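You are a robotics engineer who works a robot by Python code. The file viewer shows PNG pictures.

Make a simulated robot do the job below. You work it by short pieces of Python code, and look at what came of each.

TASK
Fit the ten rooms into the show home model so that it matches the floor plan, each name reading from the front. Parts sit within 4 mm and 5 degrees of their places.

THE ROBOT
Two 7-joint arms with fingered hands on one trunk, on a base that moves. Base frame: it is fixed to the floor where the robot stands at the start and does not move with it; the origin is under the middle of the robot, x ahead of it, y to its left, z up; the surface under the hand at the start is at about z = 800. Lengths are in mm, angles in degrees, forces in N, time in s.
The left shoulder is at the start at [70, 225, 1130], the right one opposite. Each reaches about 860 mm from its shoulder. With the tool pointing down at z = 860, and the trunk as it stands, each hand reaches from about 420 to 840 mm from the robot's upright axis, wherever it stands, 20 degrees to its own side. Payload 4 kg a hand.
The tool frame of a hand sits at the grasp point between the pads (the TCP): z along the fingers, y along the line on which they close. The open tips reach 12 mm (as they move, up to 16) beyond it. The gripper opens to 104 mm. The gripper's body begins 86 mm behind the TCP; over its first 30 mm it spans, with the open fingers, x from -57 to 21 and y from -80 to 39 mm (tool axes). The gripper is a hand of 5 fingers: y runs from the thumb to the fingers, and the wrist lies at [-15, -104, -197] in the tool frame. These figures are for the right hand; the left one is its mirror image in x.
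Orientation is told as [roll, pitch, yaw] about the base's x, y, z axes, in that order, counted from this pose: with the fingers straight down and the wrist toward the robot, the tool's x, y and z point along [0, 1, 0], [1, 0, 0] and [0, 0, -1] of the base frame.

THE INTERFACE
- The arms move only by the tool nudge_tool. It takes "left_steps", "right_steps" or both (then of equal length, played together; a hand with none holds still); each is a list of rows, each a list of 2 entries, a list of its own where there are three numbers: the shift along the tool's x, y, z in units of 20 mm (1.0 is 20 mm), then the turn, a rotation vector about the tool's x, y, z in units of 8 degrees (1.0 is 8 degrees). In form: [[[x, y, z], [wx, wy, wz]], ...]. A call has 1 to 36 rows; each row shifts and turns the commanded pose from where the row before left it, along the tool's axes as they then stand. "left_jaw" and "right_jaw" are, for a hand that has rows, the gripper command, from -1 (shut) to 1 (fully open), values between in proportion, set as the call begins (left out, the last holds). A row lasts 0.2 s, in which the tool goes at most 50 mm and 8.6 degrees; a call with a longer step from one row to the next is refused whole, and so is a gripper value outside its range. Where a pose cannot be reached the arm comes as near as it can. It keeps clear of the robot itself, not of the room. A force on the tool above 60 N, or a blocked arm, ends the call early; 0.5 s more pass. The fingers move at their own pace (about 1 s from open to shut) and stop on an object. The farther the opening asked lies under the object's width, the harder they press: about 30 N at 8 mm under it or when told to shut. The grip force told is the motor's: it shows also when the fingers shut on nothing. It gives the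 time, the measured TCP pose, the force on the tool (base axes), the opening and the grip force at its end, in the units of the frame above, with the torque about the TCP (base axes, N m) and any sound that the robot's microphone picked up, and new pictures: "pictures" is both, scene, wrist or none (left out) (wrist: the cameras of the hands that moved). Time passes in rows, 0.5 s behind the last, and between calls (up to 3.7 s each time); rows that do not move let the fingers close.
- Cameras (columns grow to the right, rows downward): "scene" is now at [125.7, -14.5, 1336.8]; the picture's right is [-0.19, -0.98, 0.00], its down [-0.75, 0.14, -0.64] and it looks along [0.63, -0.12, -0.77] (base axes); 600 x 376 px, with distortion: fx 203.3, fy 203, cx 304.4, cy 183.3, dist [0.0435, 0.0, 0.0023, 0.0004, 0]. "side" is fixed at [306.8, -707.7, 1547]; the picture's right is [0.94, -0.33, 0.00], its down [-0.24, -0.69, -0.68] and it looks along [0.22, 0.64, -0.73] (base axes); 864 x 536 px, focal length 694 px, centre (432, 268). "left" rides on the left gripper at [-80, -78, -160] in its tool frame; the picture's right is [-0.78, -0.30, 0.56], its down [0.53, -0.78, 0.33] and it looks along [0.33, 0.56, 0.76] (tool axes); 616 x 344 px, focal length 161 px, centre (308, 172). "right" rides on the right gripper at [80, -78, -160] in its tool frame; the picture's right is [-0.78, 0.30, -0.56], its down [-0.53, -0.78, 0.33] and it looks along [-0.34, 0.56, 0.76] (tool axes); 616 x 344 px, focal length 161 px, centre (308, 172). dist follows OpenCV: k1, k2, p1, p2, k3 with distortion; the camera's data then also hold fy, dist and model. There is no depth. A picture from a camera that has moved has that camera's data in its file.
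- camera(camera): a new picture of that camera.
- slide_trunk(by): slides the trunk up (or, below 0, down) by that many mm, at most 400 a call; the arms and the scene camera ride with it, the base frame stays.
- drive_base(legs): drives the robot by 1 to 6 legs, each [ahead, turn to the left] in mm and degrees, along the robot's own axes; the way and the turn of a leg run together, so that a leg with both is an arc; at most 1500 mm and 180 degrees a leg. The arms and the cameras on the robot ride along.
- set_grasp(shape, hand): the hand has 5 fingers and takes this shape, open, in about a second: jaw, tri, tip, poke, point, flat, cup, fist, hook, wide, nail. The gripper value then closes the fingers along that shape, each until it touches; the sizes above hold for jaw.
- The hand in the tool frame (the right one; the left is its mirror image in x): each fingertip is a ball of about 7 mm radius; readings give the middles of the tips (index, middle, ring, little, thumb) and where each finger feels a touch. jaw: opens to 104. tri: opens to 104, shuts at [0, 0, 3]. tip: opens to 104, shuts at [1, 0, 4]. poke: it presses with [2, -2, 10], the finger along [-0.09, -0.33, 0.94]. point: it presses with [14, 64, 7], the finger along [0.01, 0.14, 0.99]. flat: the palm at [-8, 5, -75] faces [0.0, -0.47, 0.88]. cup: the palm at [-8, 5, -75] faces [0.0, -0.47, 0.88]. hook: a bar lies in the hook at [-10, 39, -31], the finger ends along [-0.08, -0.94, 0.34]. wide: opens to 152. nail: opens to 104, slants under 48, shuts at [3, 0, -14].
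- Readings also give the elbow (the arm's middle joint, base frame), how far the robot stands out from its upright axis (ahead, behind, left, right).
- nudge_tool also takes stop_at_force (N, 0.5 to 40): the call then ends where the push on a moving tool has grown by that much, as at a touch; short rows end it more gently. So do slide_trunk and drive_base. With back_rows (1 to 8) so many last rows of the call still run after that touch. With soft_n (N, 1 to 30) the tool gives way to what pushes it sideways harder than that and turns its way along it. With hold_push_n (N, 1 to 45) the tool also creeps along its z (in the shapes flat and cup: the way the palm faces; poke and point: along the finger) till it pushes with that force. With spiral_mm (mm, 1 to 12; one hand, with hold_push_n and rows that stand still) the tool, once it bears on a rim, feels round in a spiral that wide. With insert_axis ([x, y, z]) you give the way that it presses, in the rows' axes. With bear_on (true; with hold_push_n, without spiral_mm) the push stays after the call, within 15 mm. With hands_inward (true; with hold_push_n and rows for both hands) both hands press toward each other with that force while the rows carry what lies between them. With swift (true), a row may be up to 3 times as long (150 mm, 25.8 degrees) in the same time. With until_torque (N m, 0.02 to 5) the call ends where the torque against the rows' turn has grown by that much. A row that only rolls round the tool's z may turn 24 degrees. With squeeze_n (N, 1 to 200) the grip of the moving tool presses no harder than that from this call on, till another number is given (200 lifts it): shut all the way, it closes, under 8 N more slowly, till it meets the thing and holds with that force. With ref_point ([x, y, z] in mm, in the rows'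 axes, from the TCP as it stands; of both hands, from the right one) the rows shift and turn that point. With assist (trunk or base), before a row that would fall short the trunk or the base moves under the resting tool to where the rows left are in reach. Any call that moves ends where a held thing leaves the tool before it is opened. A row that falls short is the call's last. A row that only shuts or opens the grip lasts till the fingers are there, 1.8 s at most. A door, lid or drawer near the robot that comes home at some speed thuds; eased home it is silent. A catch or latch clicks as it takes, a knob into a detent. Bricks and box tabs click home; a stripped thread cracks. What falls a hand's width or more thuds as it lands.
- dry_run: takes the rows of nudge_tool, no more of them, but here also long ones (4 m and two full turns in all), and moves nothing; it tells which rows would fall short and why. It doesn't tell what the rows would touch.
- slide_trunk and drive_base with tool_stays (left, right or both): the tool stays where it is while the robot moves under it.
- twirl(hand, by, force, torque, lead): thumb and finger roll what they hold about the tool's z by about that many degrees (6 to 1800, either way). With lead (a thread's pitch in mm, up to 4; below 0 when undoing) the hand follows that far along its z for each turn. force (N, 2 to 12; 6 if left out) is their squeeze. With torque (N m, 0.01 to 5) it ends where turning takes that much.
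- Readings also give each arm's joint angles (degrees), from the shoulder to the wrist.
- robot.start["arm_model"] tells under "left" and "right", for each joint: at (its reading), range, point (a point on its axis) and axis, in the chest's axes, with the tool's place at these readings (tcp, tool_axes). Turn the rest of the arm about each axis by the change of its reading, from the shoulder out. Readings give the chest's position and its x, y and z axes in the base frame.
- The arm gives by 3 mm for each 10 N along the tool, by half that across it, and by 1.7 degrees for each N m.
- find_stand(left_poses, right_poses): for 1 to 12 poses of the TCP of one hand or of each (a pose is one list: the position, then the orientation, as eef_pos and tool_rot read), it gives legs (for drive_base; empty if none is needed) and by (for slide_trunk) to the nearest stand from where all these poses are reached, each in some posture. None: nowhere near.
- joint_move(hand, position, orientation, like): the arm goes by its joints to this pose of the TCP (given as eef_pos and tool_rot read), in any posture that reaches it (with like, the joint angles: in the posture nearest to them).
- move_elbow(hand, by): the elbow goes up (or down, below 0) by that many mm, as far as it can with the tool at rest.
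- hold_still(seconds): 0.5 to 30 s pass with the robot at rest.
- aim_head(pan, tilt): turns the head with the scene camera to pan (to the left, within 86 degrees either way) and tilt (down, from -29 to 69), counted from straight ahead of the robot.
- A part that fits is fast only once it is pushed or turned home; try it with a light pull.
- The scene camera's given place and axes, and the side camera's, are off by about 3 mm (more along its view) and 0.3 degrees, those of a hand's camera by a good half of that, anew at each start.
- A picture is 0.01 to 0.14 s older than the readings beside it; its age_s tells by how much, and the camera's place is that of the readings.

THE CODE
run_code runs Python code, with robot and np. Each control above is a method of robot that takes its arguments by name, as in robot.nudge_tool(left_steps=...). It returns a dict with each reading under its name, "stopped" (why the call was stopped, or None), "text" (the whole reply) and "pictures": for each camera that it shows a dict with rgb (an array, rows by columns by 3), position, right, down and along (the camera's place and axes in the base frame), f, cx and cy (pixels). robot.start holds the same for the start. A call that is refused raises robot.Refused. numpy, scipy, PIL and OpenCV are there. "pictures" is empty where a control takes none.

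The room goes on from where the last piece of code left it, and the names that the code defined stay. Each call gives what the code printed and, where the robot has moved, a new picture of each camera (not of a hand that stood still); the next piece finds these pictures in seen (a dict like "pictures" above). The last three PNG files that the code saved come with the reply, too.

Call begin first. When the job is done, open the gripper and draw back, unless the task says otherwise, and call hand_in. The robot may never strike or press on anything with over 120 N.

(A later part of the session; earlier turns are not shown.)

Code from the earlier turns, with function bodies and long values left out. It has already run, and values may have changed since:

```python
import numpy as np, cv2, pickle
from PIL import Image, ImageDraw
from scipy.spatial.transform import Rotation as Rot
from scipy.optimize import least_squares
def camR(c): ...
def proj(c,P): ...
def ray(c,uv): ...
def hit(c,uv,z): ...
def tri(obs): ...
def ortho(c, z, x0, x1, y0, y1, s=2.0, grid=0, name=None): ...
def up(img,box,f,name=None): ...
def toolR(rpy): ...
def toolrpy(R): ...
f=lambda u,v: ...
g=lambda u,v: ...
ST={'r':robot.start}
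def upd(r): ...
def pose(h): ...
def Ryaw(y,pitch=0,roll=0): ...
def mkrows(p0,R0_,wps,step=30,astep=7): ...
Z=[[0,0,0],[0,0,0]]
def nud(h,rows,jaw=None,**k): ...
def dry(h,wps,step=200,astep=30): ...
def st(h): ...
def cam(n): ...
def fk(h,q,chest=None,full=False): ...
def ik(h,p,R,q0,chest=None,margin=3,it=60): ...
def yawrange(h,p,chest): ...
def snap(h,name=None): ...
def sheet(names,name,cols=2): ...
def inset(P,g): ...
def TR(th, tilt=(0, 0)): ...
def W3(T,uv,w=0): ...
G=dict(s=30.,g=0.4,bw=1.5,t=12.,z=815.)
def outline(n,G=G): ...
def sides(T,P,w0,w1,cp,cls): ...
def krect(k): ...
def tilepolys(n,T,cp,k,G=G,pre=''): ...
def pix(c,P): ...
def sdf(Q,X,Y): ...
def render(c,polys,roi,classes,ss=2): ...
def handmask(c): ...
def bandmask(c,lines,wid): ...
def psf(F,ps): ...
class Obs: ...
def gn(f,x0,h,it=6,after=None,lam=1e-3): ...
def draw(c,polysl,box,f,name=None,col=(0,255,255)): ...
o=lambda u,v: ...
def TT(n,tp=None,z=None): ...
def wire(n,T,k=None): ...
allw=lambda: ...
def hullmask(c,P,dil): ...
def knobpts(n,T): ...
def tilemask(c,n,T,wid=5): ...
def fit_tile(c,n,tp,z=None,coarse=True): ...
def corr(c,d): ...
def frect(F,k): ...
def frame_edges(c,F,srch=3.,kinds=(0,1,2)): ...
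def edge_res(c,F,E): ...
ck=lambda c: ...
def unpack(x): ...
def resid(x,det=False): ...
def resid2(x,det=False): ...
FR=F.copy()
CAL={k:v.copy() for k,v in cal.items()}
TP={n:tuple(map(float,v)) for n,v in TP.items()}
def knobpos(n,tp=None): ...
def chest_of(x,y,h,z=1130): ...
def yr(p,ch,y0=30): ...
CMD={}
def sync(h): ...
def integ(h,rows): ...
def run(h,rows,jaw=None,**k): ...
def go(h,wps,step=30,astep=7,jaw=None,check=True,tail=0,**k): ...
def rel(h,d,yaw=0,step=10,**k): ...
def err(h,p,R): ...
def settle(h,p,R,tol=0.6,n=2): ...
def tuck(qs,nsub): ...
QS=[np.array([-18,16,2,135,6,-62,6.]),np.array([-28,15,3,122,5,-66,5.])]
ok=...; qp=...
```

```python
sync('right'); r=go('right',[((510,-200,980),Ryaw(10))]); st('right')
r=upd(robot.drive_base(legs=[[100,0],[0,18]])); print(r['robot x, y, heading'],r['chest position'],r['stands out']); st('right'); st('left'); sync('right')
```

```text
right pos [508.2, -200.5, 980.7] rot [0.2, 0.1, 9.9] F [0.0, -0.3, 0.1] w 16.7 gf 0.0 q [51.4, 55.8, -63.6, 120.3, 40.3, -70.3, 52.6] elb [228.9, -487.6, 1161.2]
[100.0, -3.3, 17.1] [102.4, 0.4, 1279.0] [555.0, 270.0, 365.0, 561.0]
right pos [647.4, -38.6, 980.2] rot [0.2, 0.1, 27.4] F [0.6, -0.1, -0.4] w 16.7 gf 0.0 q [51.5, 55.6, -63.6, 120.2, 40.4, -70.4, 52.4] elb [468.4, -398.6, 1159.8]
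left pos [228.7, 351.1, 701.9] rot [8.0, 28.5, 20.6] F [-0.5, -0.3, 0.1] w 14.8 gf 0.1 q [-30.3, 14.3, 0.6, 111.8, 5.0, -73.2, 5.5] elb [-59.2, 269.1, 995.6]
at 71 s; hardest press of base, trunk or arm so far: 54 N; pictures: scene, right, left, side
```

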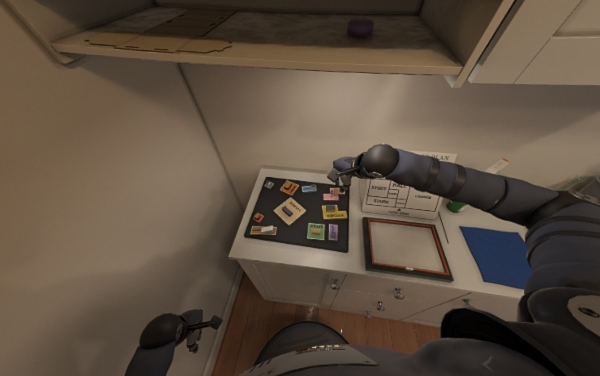

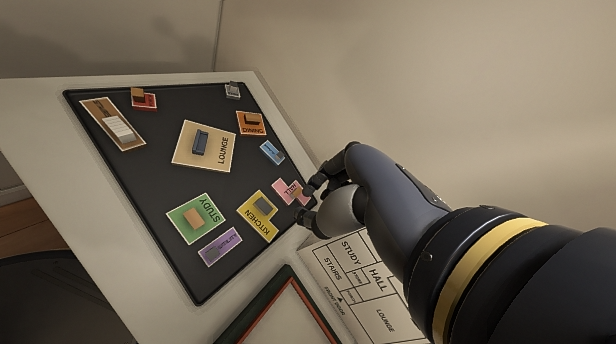

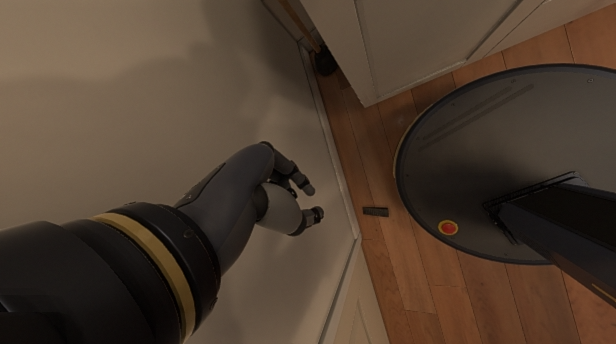

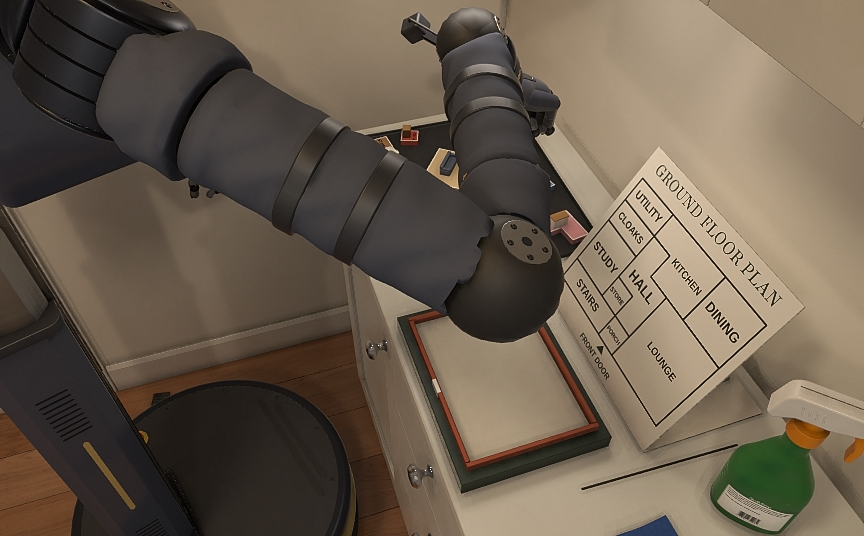

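```python
lib8=r'''
ZT={n:G['z'] for n in TP}   # top height of each tile where it rests
HELD=[None]
def TW(n): return TT(n,TP[n],ZT[n])
def inview(c,P,mg=2):
    if ((P-c['position'])@c['along']<50).any(): return False
    q=pix(c,P); H,W=c['rgb'].shape[:2]
    return not((q<mg).any() or (q[:,0]>W-1-mg).any() or (q[:,1]>H-1-mg).any())
def tile_meas(c,n,coarse=True):
    T=TW(n); P=W3(T,outline(n))
    if not inview(c,P): return None
    m,tot=tilemask(c,n,T)
    if m.sum()<0.62*tot: return None
    o_=fit_tile(c,n,TP[n],ZT[n],coarse)
    if o_ is None: return None
    return o_
def register(c0,tiles=None,frame=True,verbose=True,kinds=(0,1,2)):
    c=corr(c0,CAL[ck(c0)]); d=np.zeros(6); obs=[]
    for n in (tiles if tiles is not None else TP):
        if n==HELD[0]: continue
        o_=tile_meas(c,n)
        if o_ is None: continue
        Q=inset(outline(n),0)*0.6
        obs.append((n,W3(TW(n),Q),pix(c,W3(TT(n,o_[0],ZT[n]),Q)),min(1,np.sqrt(o_[2].n/600))*2/np.sqrt(len(Q))))
    for srch in ((4,2) if frame else (0,)):
        E=frame_edges(corr(c,d),FR,srch,kinds) if frame else []
        def f(d):
            cc=corr(c,d)
            return np.r_[np.concatenate([((pix(cc,P)-q)*w).ravel() for n,P,q,w in obs]+[np.zeros(0)])/.2,edge_res(cc,FR,E)/.3,d/np.r_[[1.2]*3,[.2]*3]]
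        d=least_squares(f,d,loss='soft_l1').x
    cc=corr(c,d)
    if 'tcp' in c0:
        dR=camR(cc).T@camR(c); p,R=c0['tcp']; cc['true']=(cc['position']+dR@(p-c['position']),dR@R)
    if verbose:
        er=edge_res(cc,FR,E)
        print('reg',d,{n:round(float(np.sqrt(((pix(cc,P)-q)**2).mean())),2) for n,P,q,w in obs},'edges',len(E),round(float(np.median(np.abs(er))),2) if len(E) else '')
        if 'true' in cc: print('   true tcp',cc['true'][0],toolrpy(cc['true'][1]),'minus read',cc['true'][0]-p)
    return cc
'''
open('lib8.py','w').write(lib8); exec(lib8)
r=go('right',[((580,-60,900),Ryaw(10))]); st('right')
c=register(snap('right'))
for d in [(1,0,0),(1,0,0),(-1,0,0),(0,1,0),(0,1,0),(0,-1,0),(0,0,-1),(0,0,-1),(0,0,-10),(0,0,0)]:
    p0=pose('right')[0]; r=rel('right',d); print(d,pose('right')[0]-p0,ST['r']['right_tool_rot'],'cmd-meas',CMD['right'][0]-pose('right')[0])
    if d in[(-1,0,0),(0,-1,0),(0,0,-10)]: c=register(snap('right'))
```

```text
right pos [578.1, -60.0, 901.4] rot [0.3, -0.2, 10.1] F [0.2, 0.0, -0.4] w 16.7 gf 0.1 q [36.1, 54.0, -67.6, 127.6, 16.5, -80.2, 78.2] elb [432.7, -401.0, 1113.6]
reg [ 0.15  0.21 -0.4  -0.02 -0.07  0.07] {'STUDY': 0.07, 'UTILITY': 0.1, 'HALL': 0.03, 'CLOAKS': 0.03, 'DINING': 0.03, 'STORE': 0.05, 'LOUNGE': 0.2, 'PORCH': 0.07} edges 39 0.12
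   true tcp [577.61 -59.98 901.55] [ 0.39 -0.17 10.06] minus read [-0.49  0.02  0.15]
(1, 0, 0) [3.5 0.7 1.6] [0.3, -0.1, 10.2] cmd-meas [-0.6 -0.7 -3. ]
(1, 0, 0) [-0.2 -0.9 -2.3] [0.2, -0.1, 10.2] cmd-meas [ 0.6  0.2 -0.7]
(-1, 0, 0) [ 0.8 -0.1  1. ] [0.3, -0.1, 10.2] cmd-meas [-1.2  0.3 -1.7]
reg [ 0.26  0.29  0.52 -0.08  0.11  0.01] {'STUDY': 0.05, 'UTILITY': 0.09, 'HALL': 0.03, 'CLOAKS': 0.05, 'DINING': 0.02, 'STORE': 0.05, 'LOUNGE': 0.17, 'PORCH': 0.07} edges 47 0.09
   true tcp [582.39 -61.21 901.5 ] [ 0.2  -0.1  10.11] minus read [ 0.19 -0.91 -0.2 ]
(0, 1, 0) [-0.4  0.7 -0.4] [0.2, -0.1, 10.2] cmd-meas [-0.8  0.6 -1.3]
(0, 1, 0) [-1.   2.1 -0.6] [0.3, -0.1, 10.2] cmd-meas [ 0.2 -0.5 -0.7]
(0, -1, 0) [-0.6 -1.1  0.1] [0.3, -0.1, 10.2] cmd-meas [ 0.8 -0.4 -0.8]
reg [-0.38  0.8  -0.36 -0.03 -0.    0.01] {'STUDY': 0.06, 'UTILITY': 0.07, 'HALL': 0.05, 'CLOAKS': 0.03, 'DINING': 0.02, 'STORE': 0.07, 'LOUNGE': 0.19, 'PORCH': 0.06} edges 44 0.11
   true tcp [579.19 -58.83 900.57] [ 0.3  -0.08 10.18] minus read [-1.01 -0.23 -0.23]
(0, 0, -1) [ 0.2  0.2 -0.7] [0.2, -0.1, 10.2] cmd-meas [ 0.6 -0.6 -1.1]
(0, 0, -1) [ 0.8 -1.7 -1.6] [0.2, -0.1, 10.2] cmd-meas [-0.2  1.1 -0.5]
(0, 0, -10) [ -2.1  -0.7 -10.2] [0.3, -0.1, 10.2] cmd-meas [ 1.9  1.8 -0.3]
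reg [ 0.21 -0.88  1.51 -0.06  0.01 -0.05] {'STUDY': 0.06, 'UTILITY': 0.08, 'HALL': 0.04, 'CLOAKS': 0.04, 'DINING': 0.06, 'STORE': 0.09, 'LOUNGE': 0.18, 'PORCH': 0.08} edges 21 0.08
   true tcp [580.58 -60.88 887.56] [ 0.25 -0.05 10.2 ] minus read [ 1.48 -0.08 -0.74]
(0, 0, 0) [0.3 0.2 0.2] [0.3, -0.1, 10.2] cmd-meas [ 1.6  1.6 -0.5]
at 78 s; hardest press of base, trunk or arm so far: 54 N; pictures: scene, right, side
```

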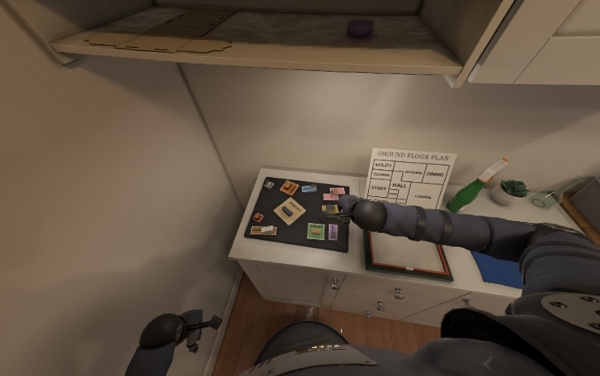

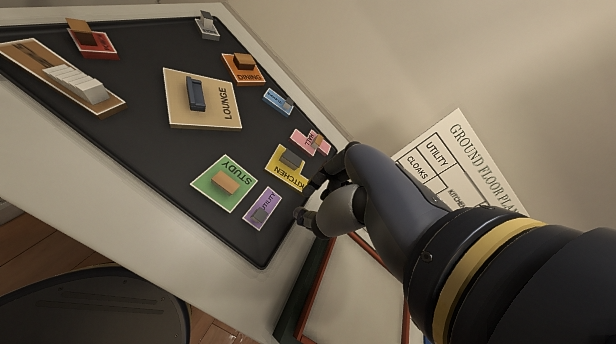

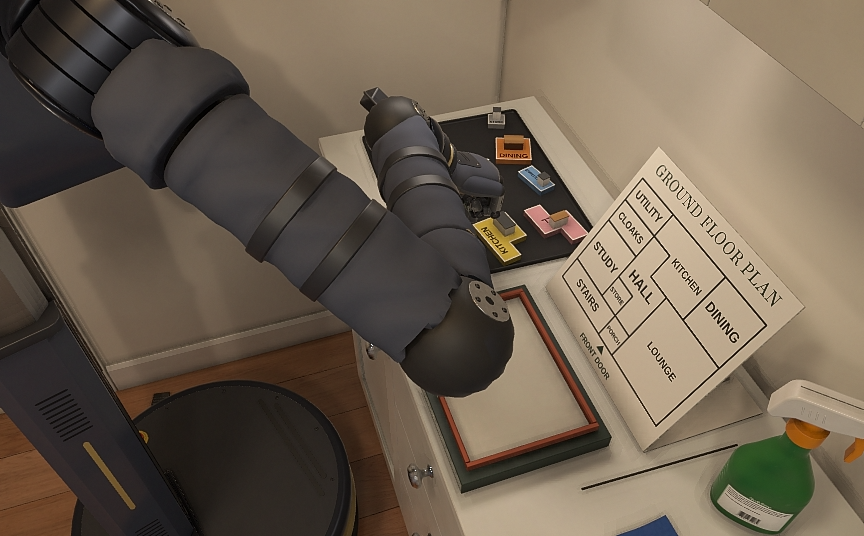

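```python
def probe(lbl):
    c=register(snap('right'),['STUDY','UTILITY','DINING'],True,False)
    print(lbl,'true-cmd',c['true'][0]-CMD['right'][0],'read-cmd',pose('right')[0]-CMD['right'][0],toolrpy(c['true'][1]),ST['r']['t'])
probe('still')
for i in range(3): rel('right',(0,0,-.1)); probe('0.1')
for i in range(3): rel('right',(0,0,.3)); probe('0.3')
for i in range(3): rel('right',(0,0,2),step=.25); probe('2 slow')
for i in range(3): rel('right',(0,0,2),step=1,stop_at_force=5); probe('2 saf')
for i in range(3): rel('right',(0,0,-2),step=2,tail=4); probe('2 tail')
for i in range(2): upd(robot.hold_still(seconds=2)); probe('hold')
```

```text
still true-cmd [-0.1  -1.81 -0.21] read-cmd [-1.6 -1.6  0.5] [ 0.28 -0.04 10.21] 77.7
0.1 true-cmd [-0.02 -1.83 -0.06] read-cmd [-1.6 -1.6  0.7] [ 0.29 -0.04 10.22] 78.0
0.1 true-cmd [-0.12 -1.82  0.09] read-cmd [-1.6 -1.6  0.8] [ 0.26 -0.05 10.2 ] 78.3
0.1 true-cmd [-0.92 -1.02 -0.66] read-cmd [-1.4  0.1 -0.6] [ 0.27 -0.08 10.14] 78.8
0.3 true-cmd [-0.5  -1.99  1.78] read-cmd [-1.  -1.5  1.2] [ 0.16 -0.09 10.19] 79.5
0.3 true-cmd [ 0.51 -0.2   1.55] read-cmd [ 0.2 -0.4  1.5] [ 0.37 -0.07 10.24] 80.0
0.3 true-cmd [-0.1  -1.21  1.97] read-cmd [-0.7 -2.   2.1] [ 0.28 -0.11 10.24] 80.5
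2 slow true-cmd [-1.75  0.57 -0.89] read-cmd [-1.9 -0.4 -0.5] [ 0.43 -0.03 10.24] 82.2
2 slow true-cmd [-0.27 -0.46  0.85] read-cmd [-0.9 -0.5 -0.3] [ 0.21 -0.16 10.22] 84.0
2 slow true-cmd [-0.46  1.54  1.33] read-cmd [-0.9  1.3  0.1] [ 0.18 -0.1  10.24] 85.7
2 saf true-cmd [ 0.12 -1.86  1.08] read-cmd [-0.5 -0.9  0.1] [ 0.19 -0.11 10.16] 86.6
2 saf true-cmd [-1.72 -1.77 -2.55] read-cmd [-1.2 -1.5 -2.4] [ 0.34  0.   10.17] 87.3
2 saf true-cmd [-1.32 -2.02  0.13] read-cmd [-2.1 -1.4 -0.7] [ 0.3  -0.11 10.17] 88.0
2 tail true-cmd [-1.12 -1.75 -0.57] read-cmd [-1.1 -1.4 -0.5] [ 0.24 -0.02 10.16] 89.1
2 tail true-cmd [-0.18 -0.8  -1.01] read-cmd [-0.4 -0.5 -0.7] [ 0.34 -0.05 10.19] 90.2
2 tail true-cmd [-0.59 -0.62 -1.77] read-cmd [-0.5 -0.3 -1.5] [ 0.33 -0.03 10.21] 91.3
hold true-cmd [-0.55 -0.65 -1.74] read-cmd [-0.5 -0.3 -1.5] [ 0.24 -0.02 10.22] 93.3
hold true-cmd [-0.56 -0.64 -1.75] read-cmd [-0.5 -0.3 -1.5] [ 0.24 -0.02 10.22] 95.3
at 95 s; hardest press of base, trunk or arm so far: 54 N; pictures: scene, right, side
```

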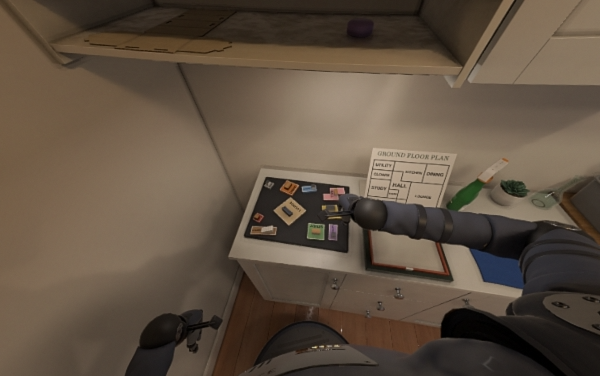

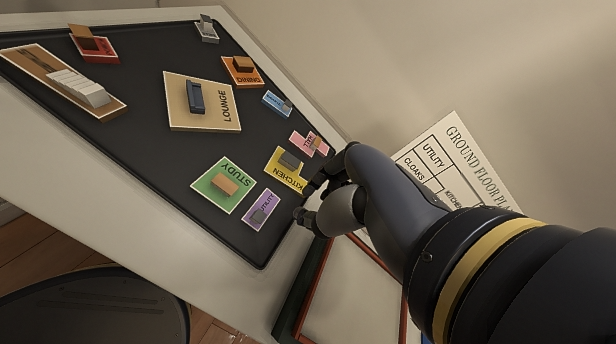

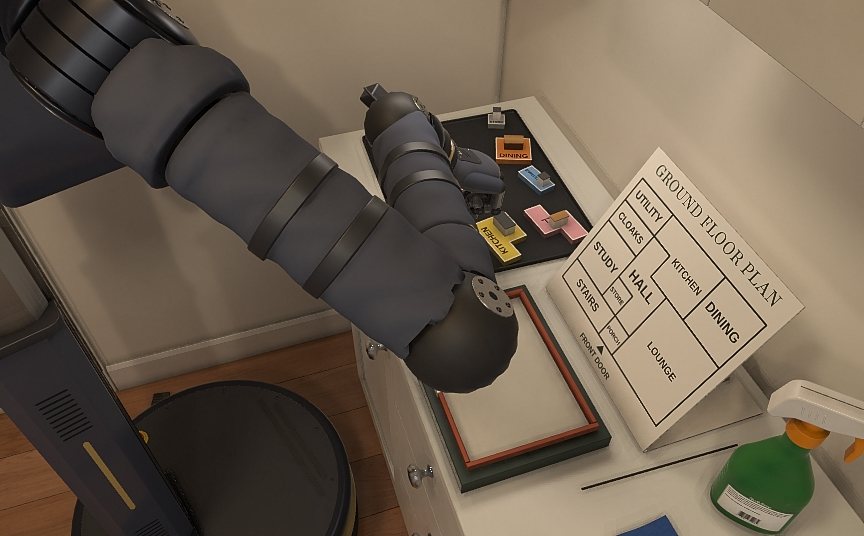

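```python
lib9=r'''
_a=np.linspace(0,1,16)
_TL,_TRr,_BL,_BR=map(np.array,[(797,-148,1024),(792,-418,1024),(674,-144,802),(671,-414,802.)])
OBS={'stand':np.array([(1-s)*((1-t)*_BL+t*_BR)+s*((1-t)*_TL+t*_TRr) for s in _a for t in _a]),
 'bottle':np.array([(740+r*np.cos(a),-512+r*np.sin(a),z) for z,r in[(820,45),(870,45),(920,40),(960,25),(1000,50),(1050,60)] for a in np.arange(0,6.28,.5)])}
def armpts(q):
    p,R,pts,ax=fk('right',q,None,True); L=[]
    for A,B,r in [(pts[1],pts[3],78),(pts[3],pts[5],72),(pts[5],p+R@[-15,-25,-90],58),(p+R@[-15,-25,-90],p+R@[-12,0,-45],45),(pts[6],p+R@[80,-78,-160],32)]:
        for t in np.linspace(0,1,7): L.append(np.r_[A+t*(B-A),r])
    return np.array(L)
def clear(q):
    L=armpts(q); P=L[:,:3]; r=L[:,3]; o={}
    for k,Q in OBS.items(): o[k]=(np.linalg.norm(P[:,None]-Q[None],axis=2).min(1)-r).min()
    o['cupb']=(np.hypot(np.clip(530-P[:,0],0,None),np.clip(1335-P[:,2],0,None))-r).min()
    o['back']=(868-P[:,0]-r).min(); o['left']=(520-P[:,1]-r).min()
    o['top']=(np.hypot(np.clip(440-P[:21,0],0,None),np.clip(P[:21,2]-850,0,None))-r[:21]).min()
    k=min(o,key=o.get); return round(float(o[k])),k
def mv(wps,step=35,astep=7.5,jaw=None,chunk=8,lim=15,**k):
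    h='right'; rows=mkrows(*CMD[h],wps,step,astep)
    for i in range(0,len(rows),36):
        if i==0:
            d=robot.dry_run(right_steps=rows[:36])['text']
            if 'every row is in reach' not in d: raise RuntimeError(d)
    worst=(999,'')
    for i in range(0,len(rows),chunk):
        q=np.array(ST['r']['right_joint angles']); keep=CMD[h]
        for row in rows[i:i+chunk]:
            integ(h,[row]); q,ok=ik(h,*CMD[h],q,margin=0); cl=clear(q)
            if cl[0]<lim: CMD[h]=keep; raise RuntimeError('clearance %s'%(cl,))
        CMD[h]=keep
        if i>=32:
            d=robot.dry_run(right_steps=rows[i:i+chunk])['text']
            if 'every row is in reach' not in d: raise RuntimeError(d)
        r=run(h,rows[i:i+chunk],jaw,**k); worst=min(worst,clear(r['right_joint angles']))
        if r.get('stopped'): raise RuntimeError(r['stopped'])
    dp,dr=err(h,*CMD[h])
    if np.linalg.norm(dp)>5 or np.linalg.norm(dr)>1.2: print('NOTE off',dp,dr)
    if worst[0]<40: print('least clearance',worst)
    return r
def jawv(w): return float(np.clip(w/52.-1,-1,1))
def yawpath(p,y1,n=None):
    p0,R=CMD['right']; y0=toolrpy(R)[2]
    if y0<-130: y0+=360
    n=int(max(1,np.ceil(abs(y1-y0)/90)))
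    return [(p0+(np.array(p)-p0)*(i+1)/n,Ryaw(y0+(y1-y0)*(i+1)/n)) for i in range(n)]
'''
open('lib9.py','w').write(lib9); exec(lib9)
print(clear(ST['r']['right_joint angles']))
r=mv([((640,20,870),Ryaw(10))]); st('right')
c=register(snap('right','R10'))
q=pix(c,knobpos('LOUNGE')); up(c['rgb'],(q[0]-60,q[1]-50,q[0]+60,q[1]+50),9,'a.png')
print(dry('right',yawpath(knobpos('LOUNGE')+[0,0,50],141)+[(knobpos('LOUNGE')+[0,0,13],None)])['text'])
```

```text
(76, 'top')
right pos [638.6, 19.4, 871.0] rot [0.1, 0.1, 10.1] F [0.1, 0.4, -0.6] w 16.7 gf 0.1 q [42.2, 37.7, -69.6, 107.6, 16.7, -78.0, 74.1] elb [468.6, -316.4, 1083.5]
reg [ 1.12 -0.02 -0.5  -0.14  0.07 -0.08] {'STUDY': 0.14, 'UTILITY': 0.1, 'CLOAKS': 0.05, 'DINING': 0.03, 'STORE': 0.04, 'LOUNGE': 0.2, 'PORCH': 0.08} edges 35 0.08
   true tcp [638.55  18.23 872.08] [-0.04  0.2  10.06] minus read [-0.05 -1.17  1.08]
every row is in reach
right fingertips at the last pose, as now bent (base frame): [[621.0, 148.0, 821.0], [641.0, 144.0, 872.0], [654.0, 155.0, 881.0], [661.0, 163.0, 887.0], [644.0, 130.0, 822.0]]
at 97 s; hardest press of base, trunk or arm so far: 54 N; pictures: scene, right, side, a.png
```

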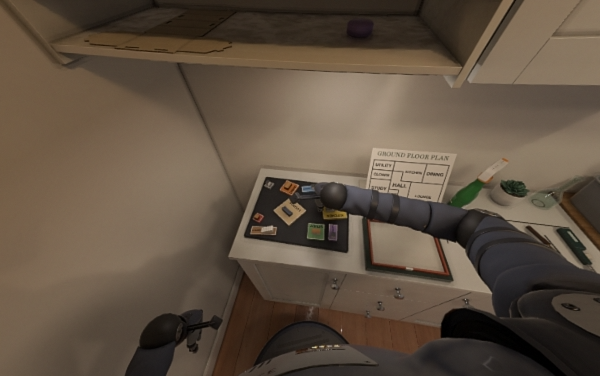

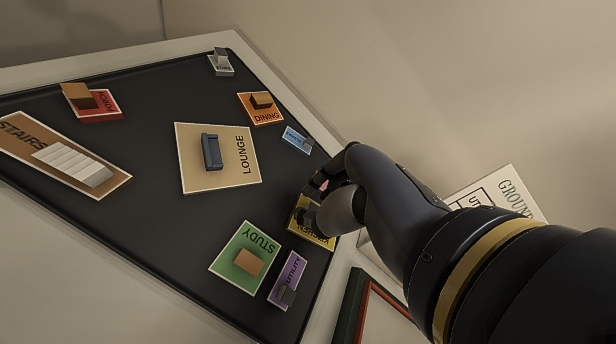

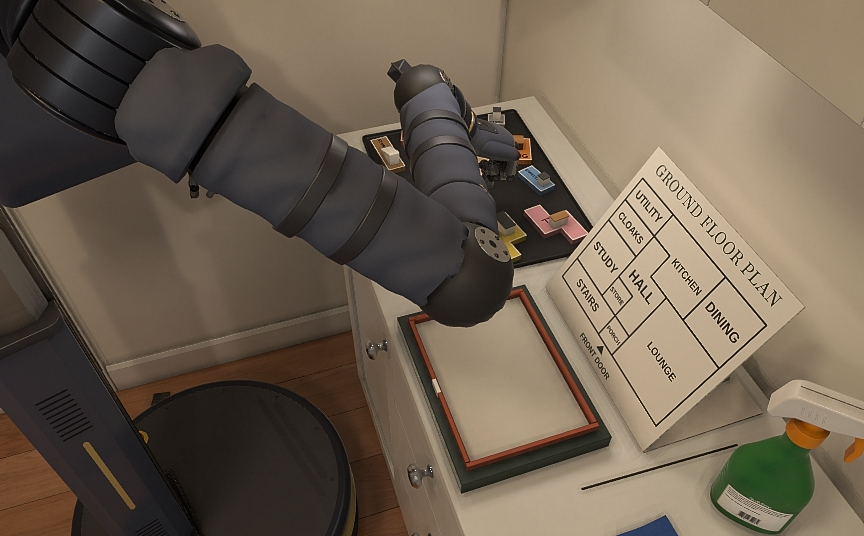

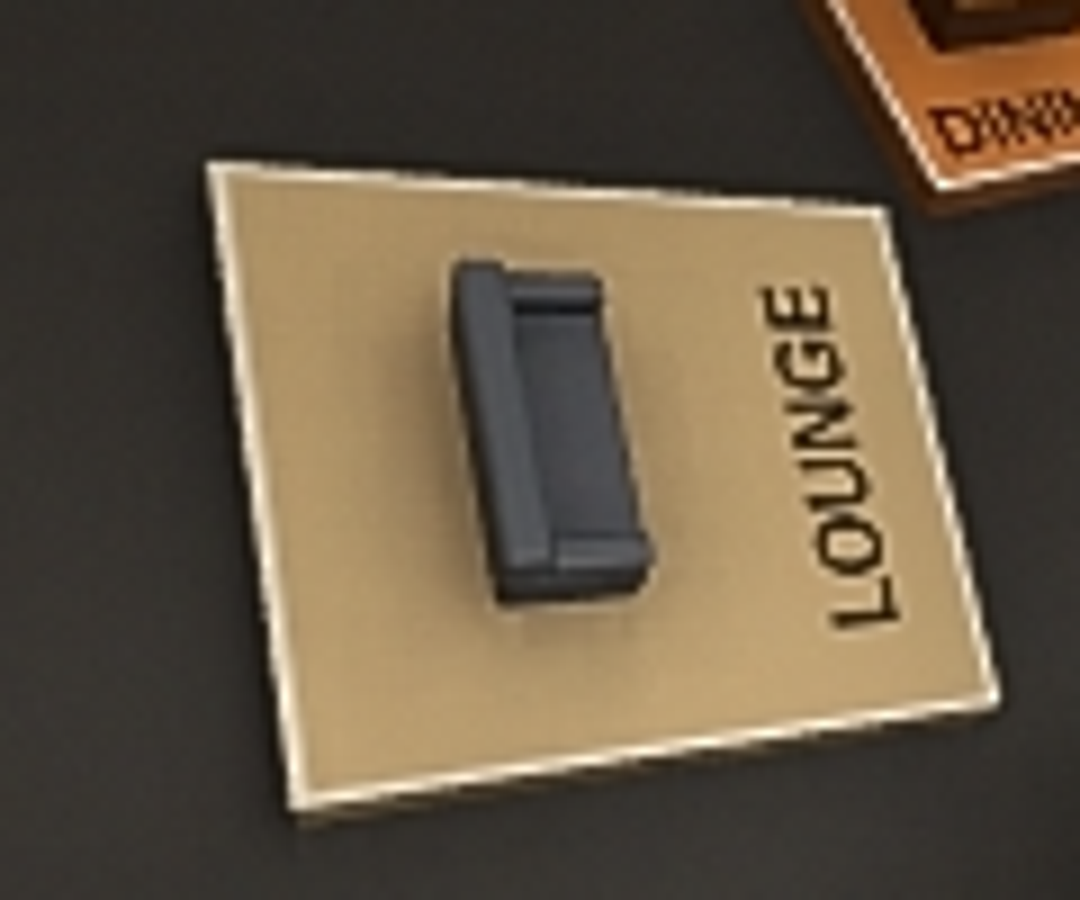

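```python
r=mv([((630,100,890),None)])
upd(robot.set_grasp(shape='tri',hand='right'))
kp=knobpos('LOUNGE')
r=mv(yawpath(kp+[0,0,45],141),jaw=jawv(32)); st('right'); print(r['right_fingertips'])
c=register(snap('right'),frame=False)
def tipsW(c=None):
    p,R=c['true'] if c is not None else pose('right')
    return p+np.array(ST['r']['right_fingertips'])@R.T
def showtips(c,extra=(),name='a.png',box=(230,130,400,290),f=7):
    im=draw(c,list(extra),box,f)
    for P in tipsW(c)[[0,1,4]]:
        q=(pix(c,P)+.5-box[:2])*f; rad=7*c['f']/((P-c['position'])@c['along'])*f
        cv2.circle(im,tuple(np.round(q).astype(int).tolist()),int(rad),(255,255,0),1,cv2.LINE_AA)
    Image.fromarray(im).save(name)
showtips(c,wire('LOUNGE',TW('LOUNGE')))
```

```text
least clearance (39, 'top')
right pos [629.3, 140.1, 857.2] rot [0.0, -0.4, 141.2] F [0.3, 0.6, 0.2] w 32.2 gf 0.1 q [63.4, 10.5, -79.2, 46.5, 105.4, -77.5, -96.7] elb [529.7, -146.9, 1136.3]
[[8.9, 23.4, 4.0], [-9.5, 22.5, 3.2], [-25.3, -7.3, -55.8], [-35.7, -7.7, -62.2], [0.1, -24.1, 2.9]]
reg [ 0.21  0.28 -0.92  0.18  0.08 -0.03] {'STUDY': 0.11, 'UTILITY': 0.14, 'DINING': 0.1, 'STORE': 0.11, 'LOUNGE': 0.9} edges 0 
   true tcp [629.29 140.02 858.21] [ -0.02  -0.58 141.3 ] minus read [-0.01 -0.08  1.01]
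at 104 s; hardest press of base, trunk or arm so far: 54 N; pictures: scene, right, side, a.png
```

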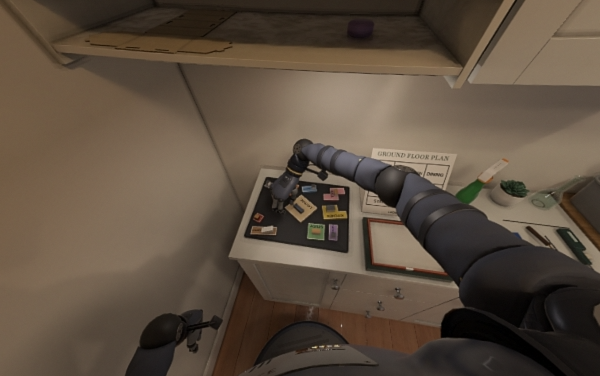

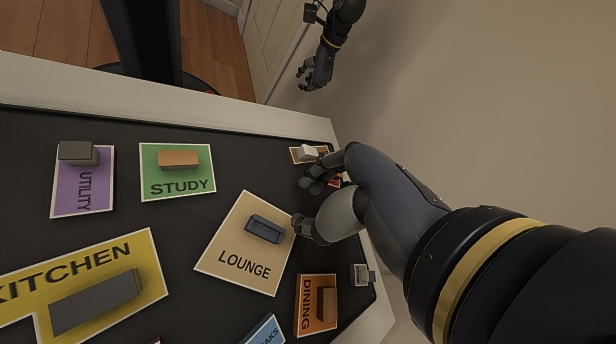

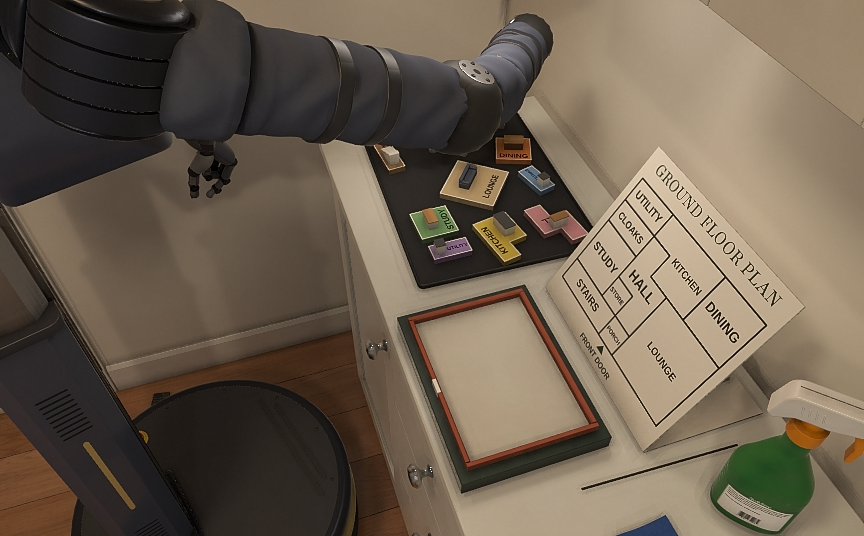

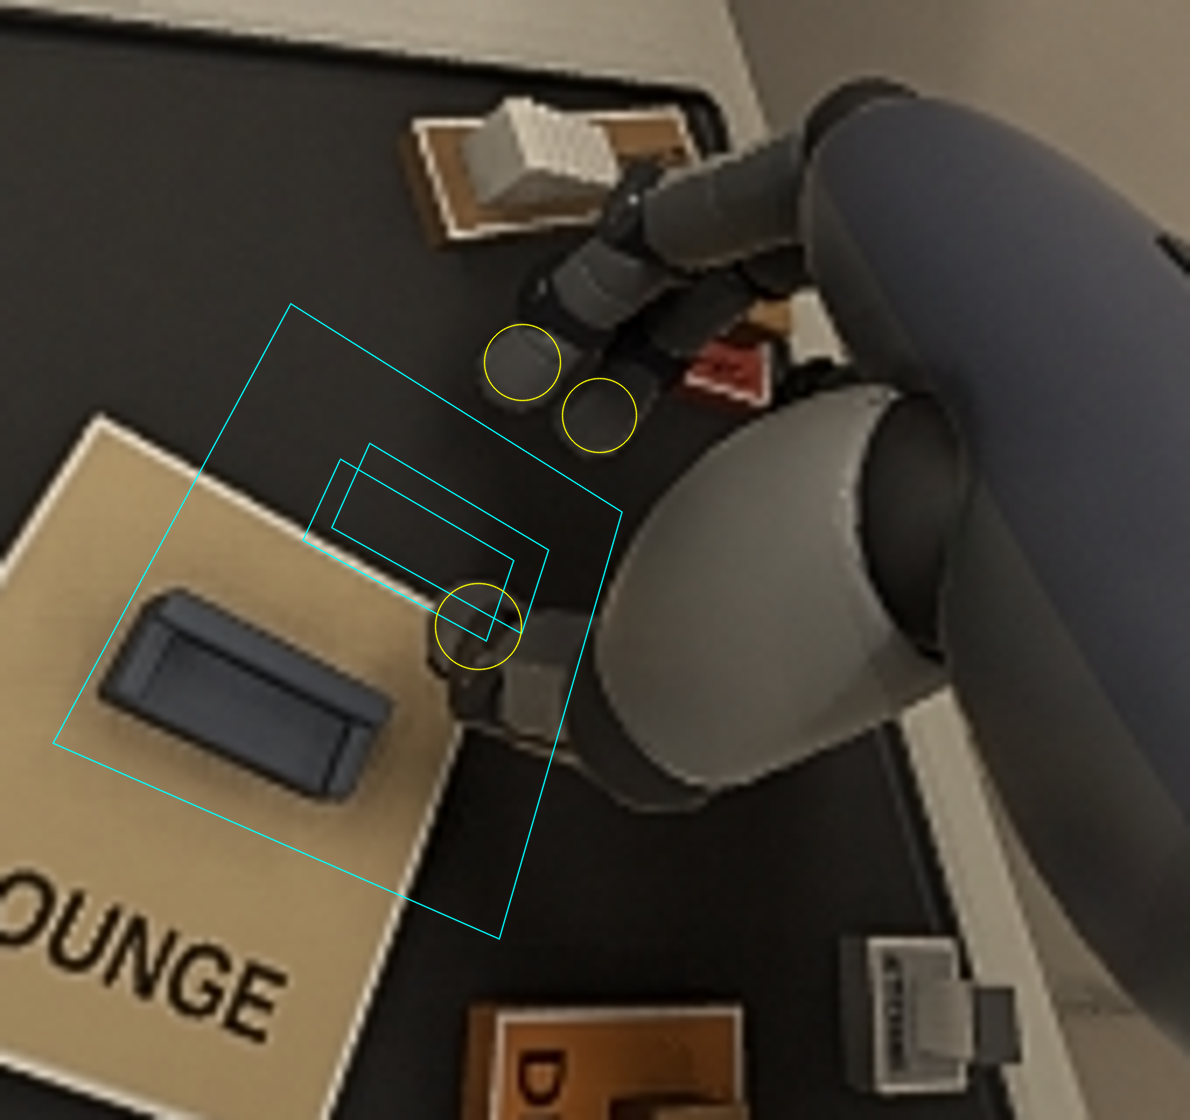

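```python
c=register(snap('right'),[n for n in TP if n!='LOUNGE'],frame=False)
Q=hit(c,np.array([[244,189.5],[194,267],[274,296.]]),G['z']); print(Q)
cen=(Q[0]+Q[2])/2; e=Q[2]-Q[1]
TP['LOUNGE']=(cen[0],cen[1],np.degrees(np.arctan2(e[1],e[0]))+90); print(TP['LOUNGE'])
x_,e_,ob=fit_tile(c,'LOUNGE',TP['LOUNGE']); print(x_,e_); TP['LOUNGE']=tuple(map(float,x_))
cs=corr(cam('side'),CAL['side'])
for n in TP:
    o_=tile_meas(cs,n)
    if o_: print(n,o_[0]-TP[n],round(o_[1],1))
allw=lambda: sum([wire(n,TW(n)) for n in TP if n!=HELD[0]],[])
draw(cs,allw(),(360,95,600,270),5,'a.png'); draw(c,allw(),(0,110,400,344),3.2,'b.png');
```

```text
reg [ 0.19 -0.18 -0.57  0.04  0.01 -0.08] {'STUDY': 0.12, 'UTILITY': 0.1, 'DINING': 0.06, 'STORE': 0.03} edges 0 
   true tcp [629.21 140.01 857.87] [ -0.04  -0.41 141.28] minus read [-0.09 -0.09  0.67]
[[596.2   83.8  814.41]
 [663.14  27.68 814.41]
 [720.53  95.68 814.41]]
(np.float64(658.3638665799135), np.float64(89.7368187739857), np.float64(139.83778454302916))
[658.78  89.88 140.5 ] 18.25802612463579
STUDY [ 0.05  0.14 -0.01] 10.3
UTILITY [-0.1   0.19 -0.02] 15.0
KITCHEN [ 0.03 -0.03 -0.11] 10.6
HALL [-0.07  0.05  0.05] 20.7
CLOAKS [0.   0.12 0.2 ] 12.7
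DINING [0.04 0.19 0.04] 19.1
STORE [1.81 2.   1.38] 45.7
LOUNGE [-0.02  0.18  0.02] 15.1
PORCH [1.05 1.4  1.05] 29.8
STAIRS [-0.11 -0.01 -0.01] 34.0
at 104 s; hardest press of base, trunk or arm so far: 54 N; pictures: a.png, b.png
```

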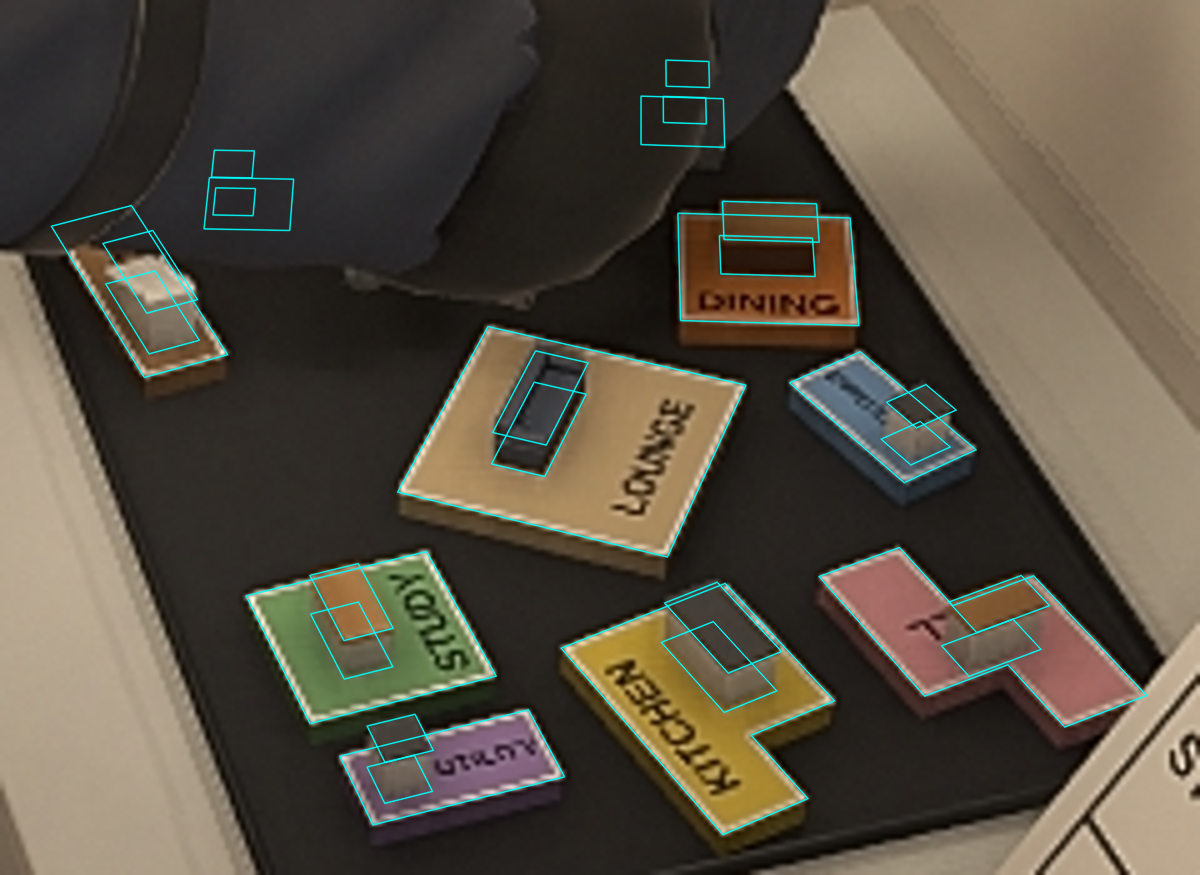

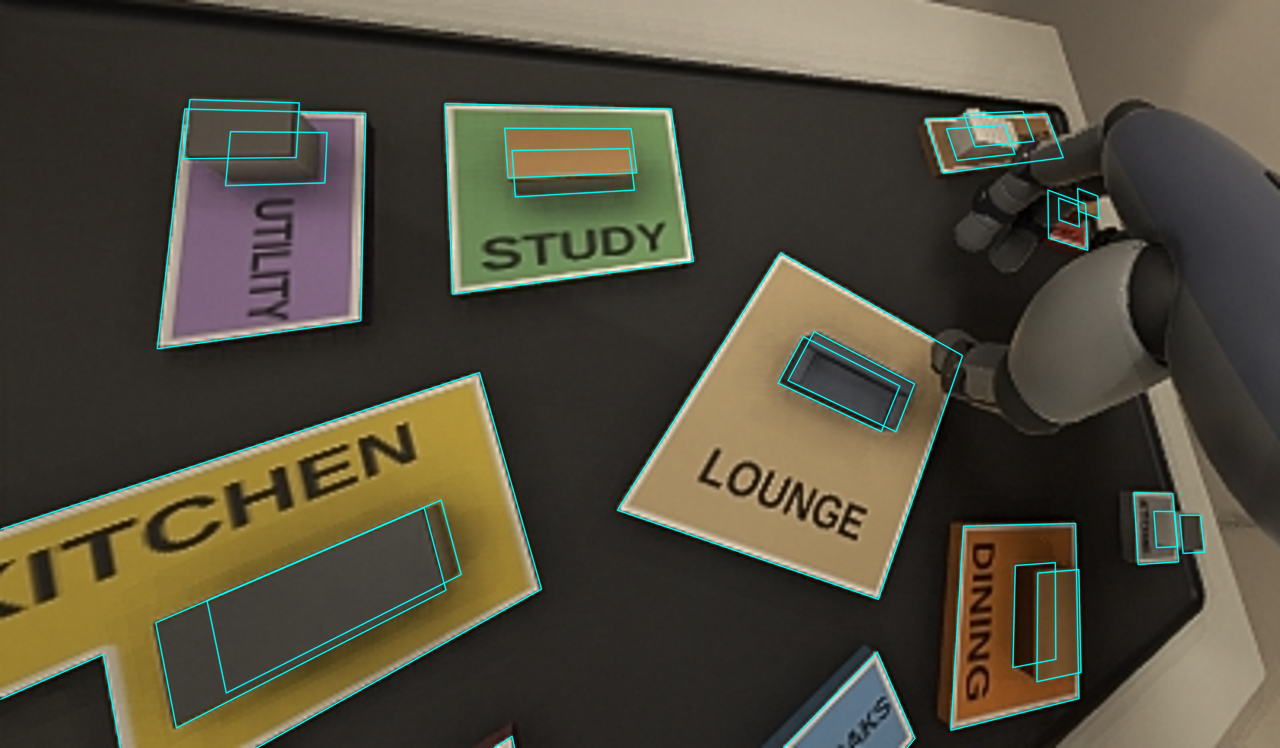

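```python
def dcmd():
    d=robot.dry_run(right_steps=[Z]); t=np.array(d['right fingertips at the last pose, as now bent (base frame)'])
    return (t-np.array(ST['r']['right_fingertips'])@CMD['right'][1].T).mean(0)
kp=knobpos('LOUNGE'); th=TP['LOUNGE'][2]
print('dry',dcmd(),'CMD',CMD['right'][0],'read',pose('right')[0])
for z in (45,38,32):
    r=mv([(kp+[0,0,z],Ryaw(th))],step=15)
    c=register(snap('right'),['STUDY','UTILITY','LOUNGE','DINING'],frame=False)
    print('dry',dcmd(),'CMD',CMD['right'][0],'read',pose('right')[0])
showtips(c,wire('LOUNGE',TW('LOUNGE')))
```

```text
dry [631.12 138.79 858.82] CMD [631.94 139.6  859.41] read [629.3 140.1 857.2]
least clearance (39, 'top')
reg [-0.51 -0.67 -0.76  0.04 -0.05 -0.  ] {'STUDY': 0.17, 'UTILITY': 0.07, 'LOUNGE': 0.4, 'DINING': 0.12} edges 0 
   true tcp [646.62  96.38 856.55] [  0.15  -0.   140.54] minus read [-0.78 -0.92  0.45]
dry [648.62  97.24 858.82] CMD [649.67  97.91 859.41] read [647.4  97.3 856.1]
least clearance (33, 'top')
reg [ 0.49  0.45 -0.3  -0.06  0.03  0.06] {'STUDY': 0.17, 'UTILITY': 0.03, 'LOUNGE': 0.62, 'DINING': 0.13} edges 0 
   true tcp [647.23  97.88 851.35] [  0.09   0.01 140.41] minus read [0.83 0.18 0.35]
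dry [648.62  97.24 851.82] CMD [649.67  97.91 852.41] read [646.4  97.7 851. ]
least clearance (27, 'top')
reg [ 0.09 -0.58 -0.08  0.08  0.02 -0.06] {'STUDY': 0.12, 'UTILITY': 0.07, 'LOUNGE': 0.08, 'DINING': 0.09} edges 0 
   true tcp [646.47  97.6  844.62] [  0.07  -0.05 140.58] minus read [-0.73  0.2   0.42]
dry [648.62  97.24 845.82] CMD [649.67  97.91 846.41] read [647.2  97.4 844.2]
at 106 s; hardest press of base, trunk or arm so far: 54 N; pictures: scene, right, side, a.png
```

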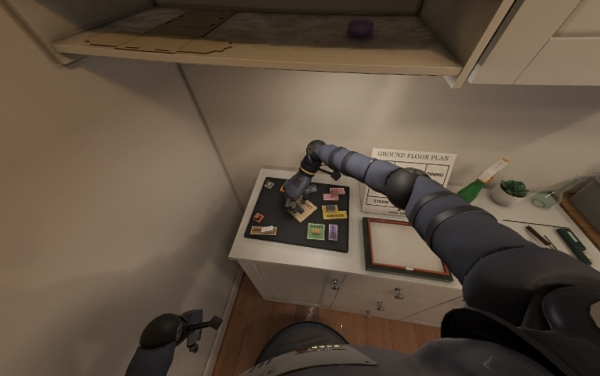

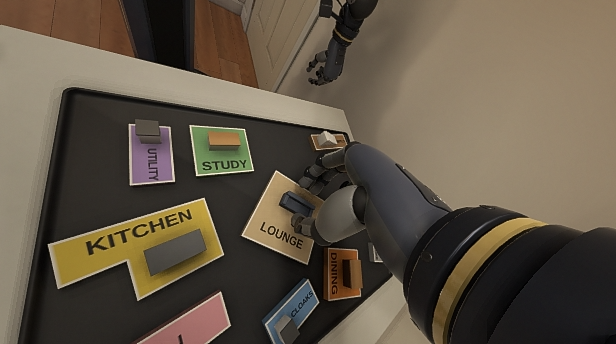

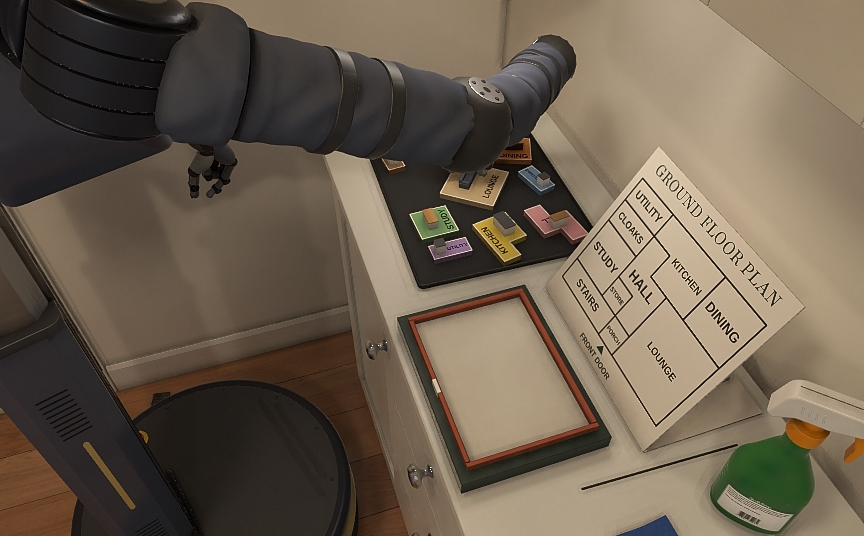

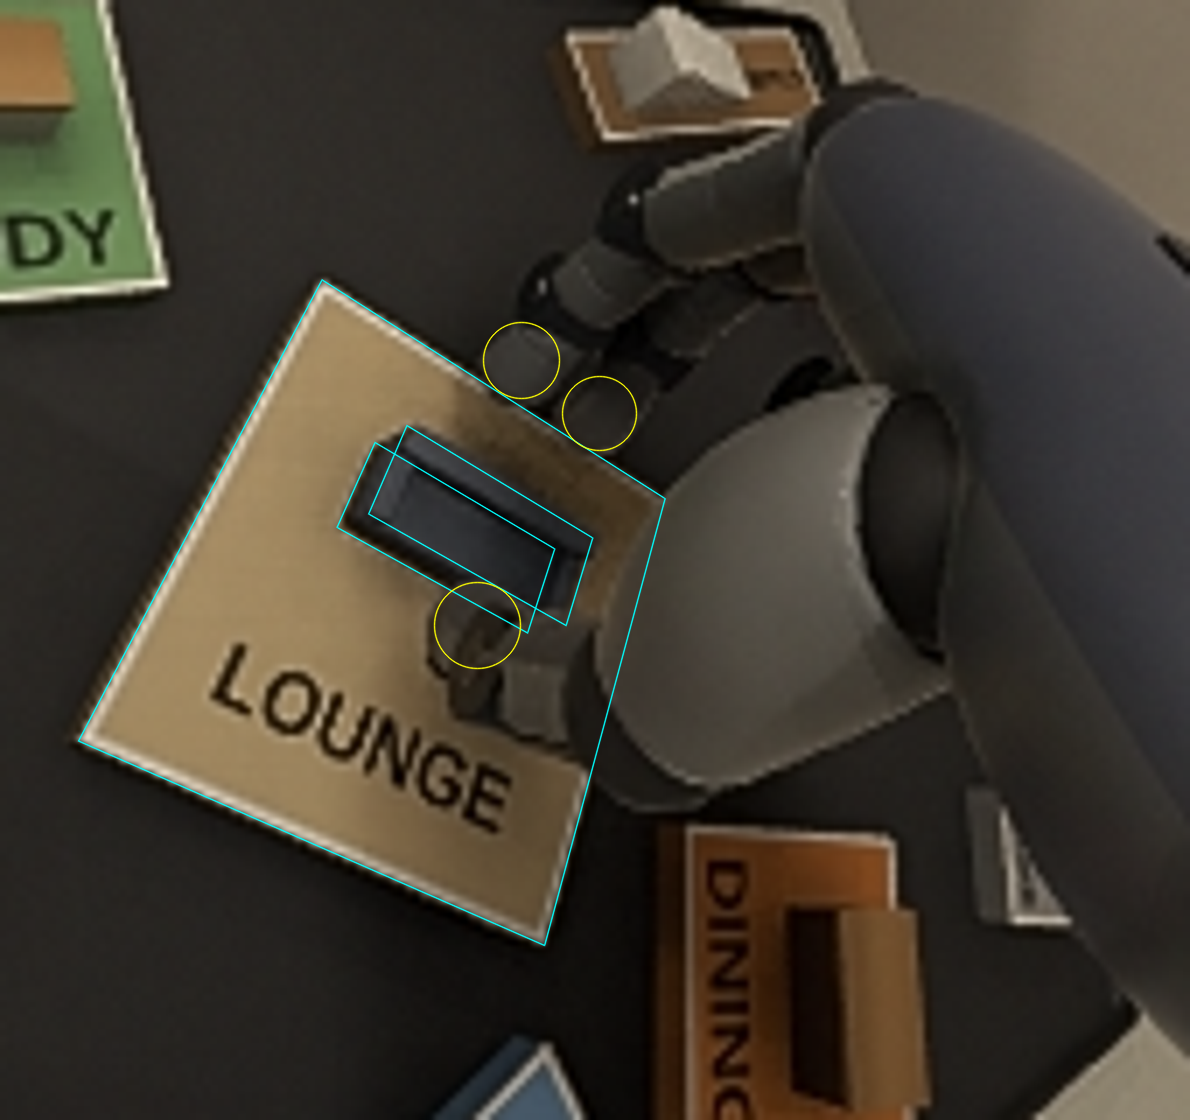

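```python
lib10=r'''
def resync(n=4,amp=0.4):
    h='right'; D=[pose(h)[0]-CMD[h][0]]; Rs=[Rot.from_matrix(pose(h)[1]@CMD[h][1].T).as_rotvec()]
    for i in range(n):
        rel(h,(0,0,amp*(1 if i%2==0 else -1))); D.append(pose(h)[0]-CMD[h][0]); Rs.append(Rot.from_matrix(pose(h)[1]@CMD[h][1].T).as_rotvec())
    d=np.mean(D,0); CMD[h]=(CMD[h][0]+d,Rot.from_rotvec(np.mean(Rs,0)).as_matrix()@CMD[h][1]); return d
def force(s=1.0):
    r=upd(robot.hold_still(seconds=s)); return np.array(r['right_mean force'])
def touches():
    return [l for l in ST['r']['text'].split('\n') if l.startswith('right') and ('touch' in l or 'feel' in l) or 'sound' in l or 'heard' in l]
'''
open('lib10.py','w').write(lib10); exec(lib10)
print(resync())
r=go('right',[(kp+[0,0,30],Ryaw(th))],check=False)
r=go('right',[(kp+[0,0,13],Ryaw(th))],step=4,check=False,stop_at_force=3); st('right'); print(force(),touches())
c=register(snap('right'),['STUDY','UTILITY','KITCHEN','DINING'],frame=False); print(tipsW(c))
showtips(c,wire('LOUNGE',TW('LOUNGE')))
```

```text
[-1.35 -0.25 -1.83]
right pos [650.4, 98.7, 826.9] rot [0.1, 0.0, 140.5] F [-0.5, 0.5, -0.5] w 32.2 gf 0.2 q [61.0, 11.7, -77.3, 40.3, 104.2, -78.8, -103.9] elb [523.7, -155.6, 1125.5]
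[ 0.15 -0.1   0.  ] []
reg [-0.48 -1.47 -1.13  0.03  0.13 -0.05] {'STUDY': 0.25, 'UTILITY': 0.17, 'KITCHEN': 0.22, 'DINING': 0.16} edges 0 
   true tcp [649.17  98.04 828.35] [ -0.02  -0.08 140.51] minus read [-1.23 -0.56  1.35]
[[625.45 106.06 824.38]
 [637.84 119.68 825.19]
 [670.94 112.86 884.15]
 [677.87 120.62 890.56]
 [667.7   82.64 825.42]]
at 111 s; hardest press of base, trunk or arm so far: 54 N; pictures: scene, right, side, a.png
```

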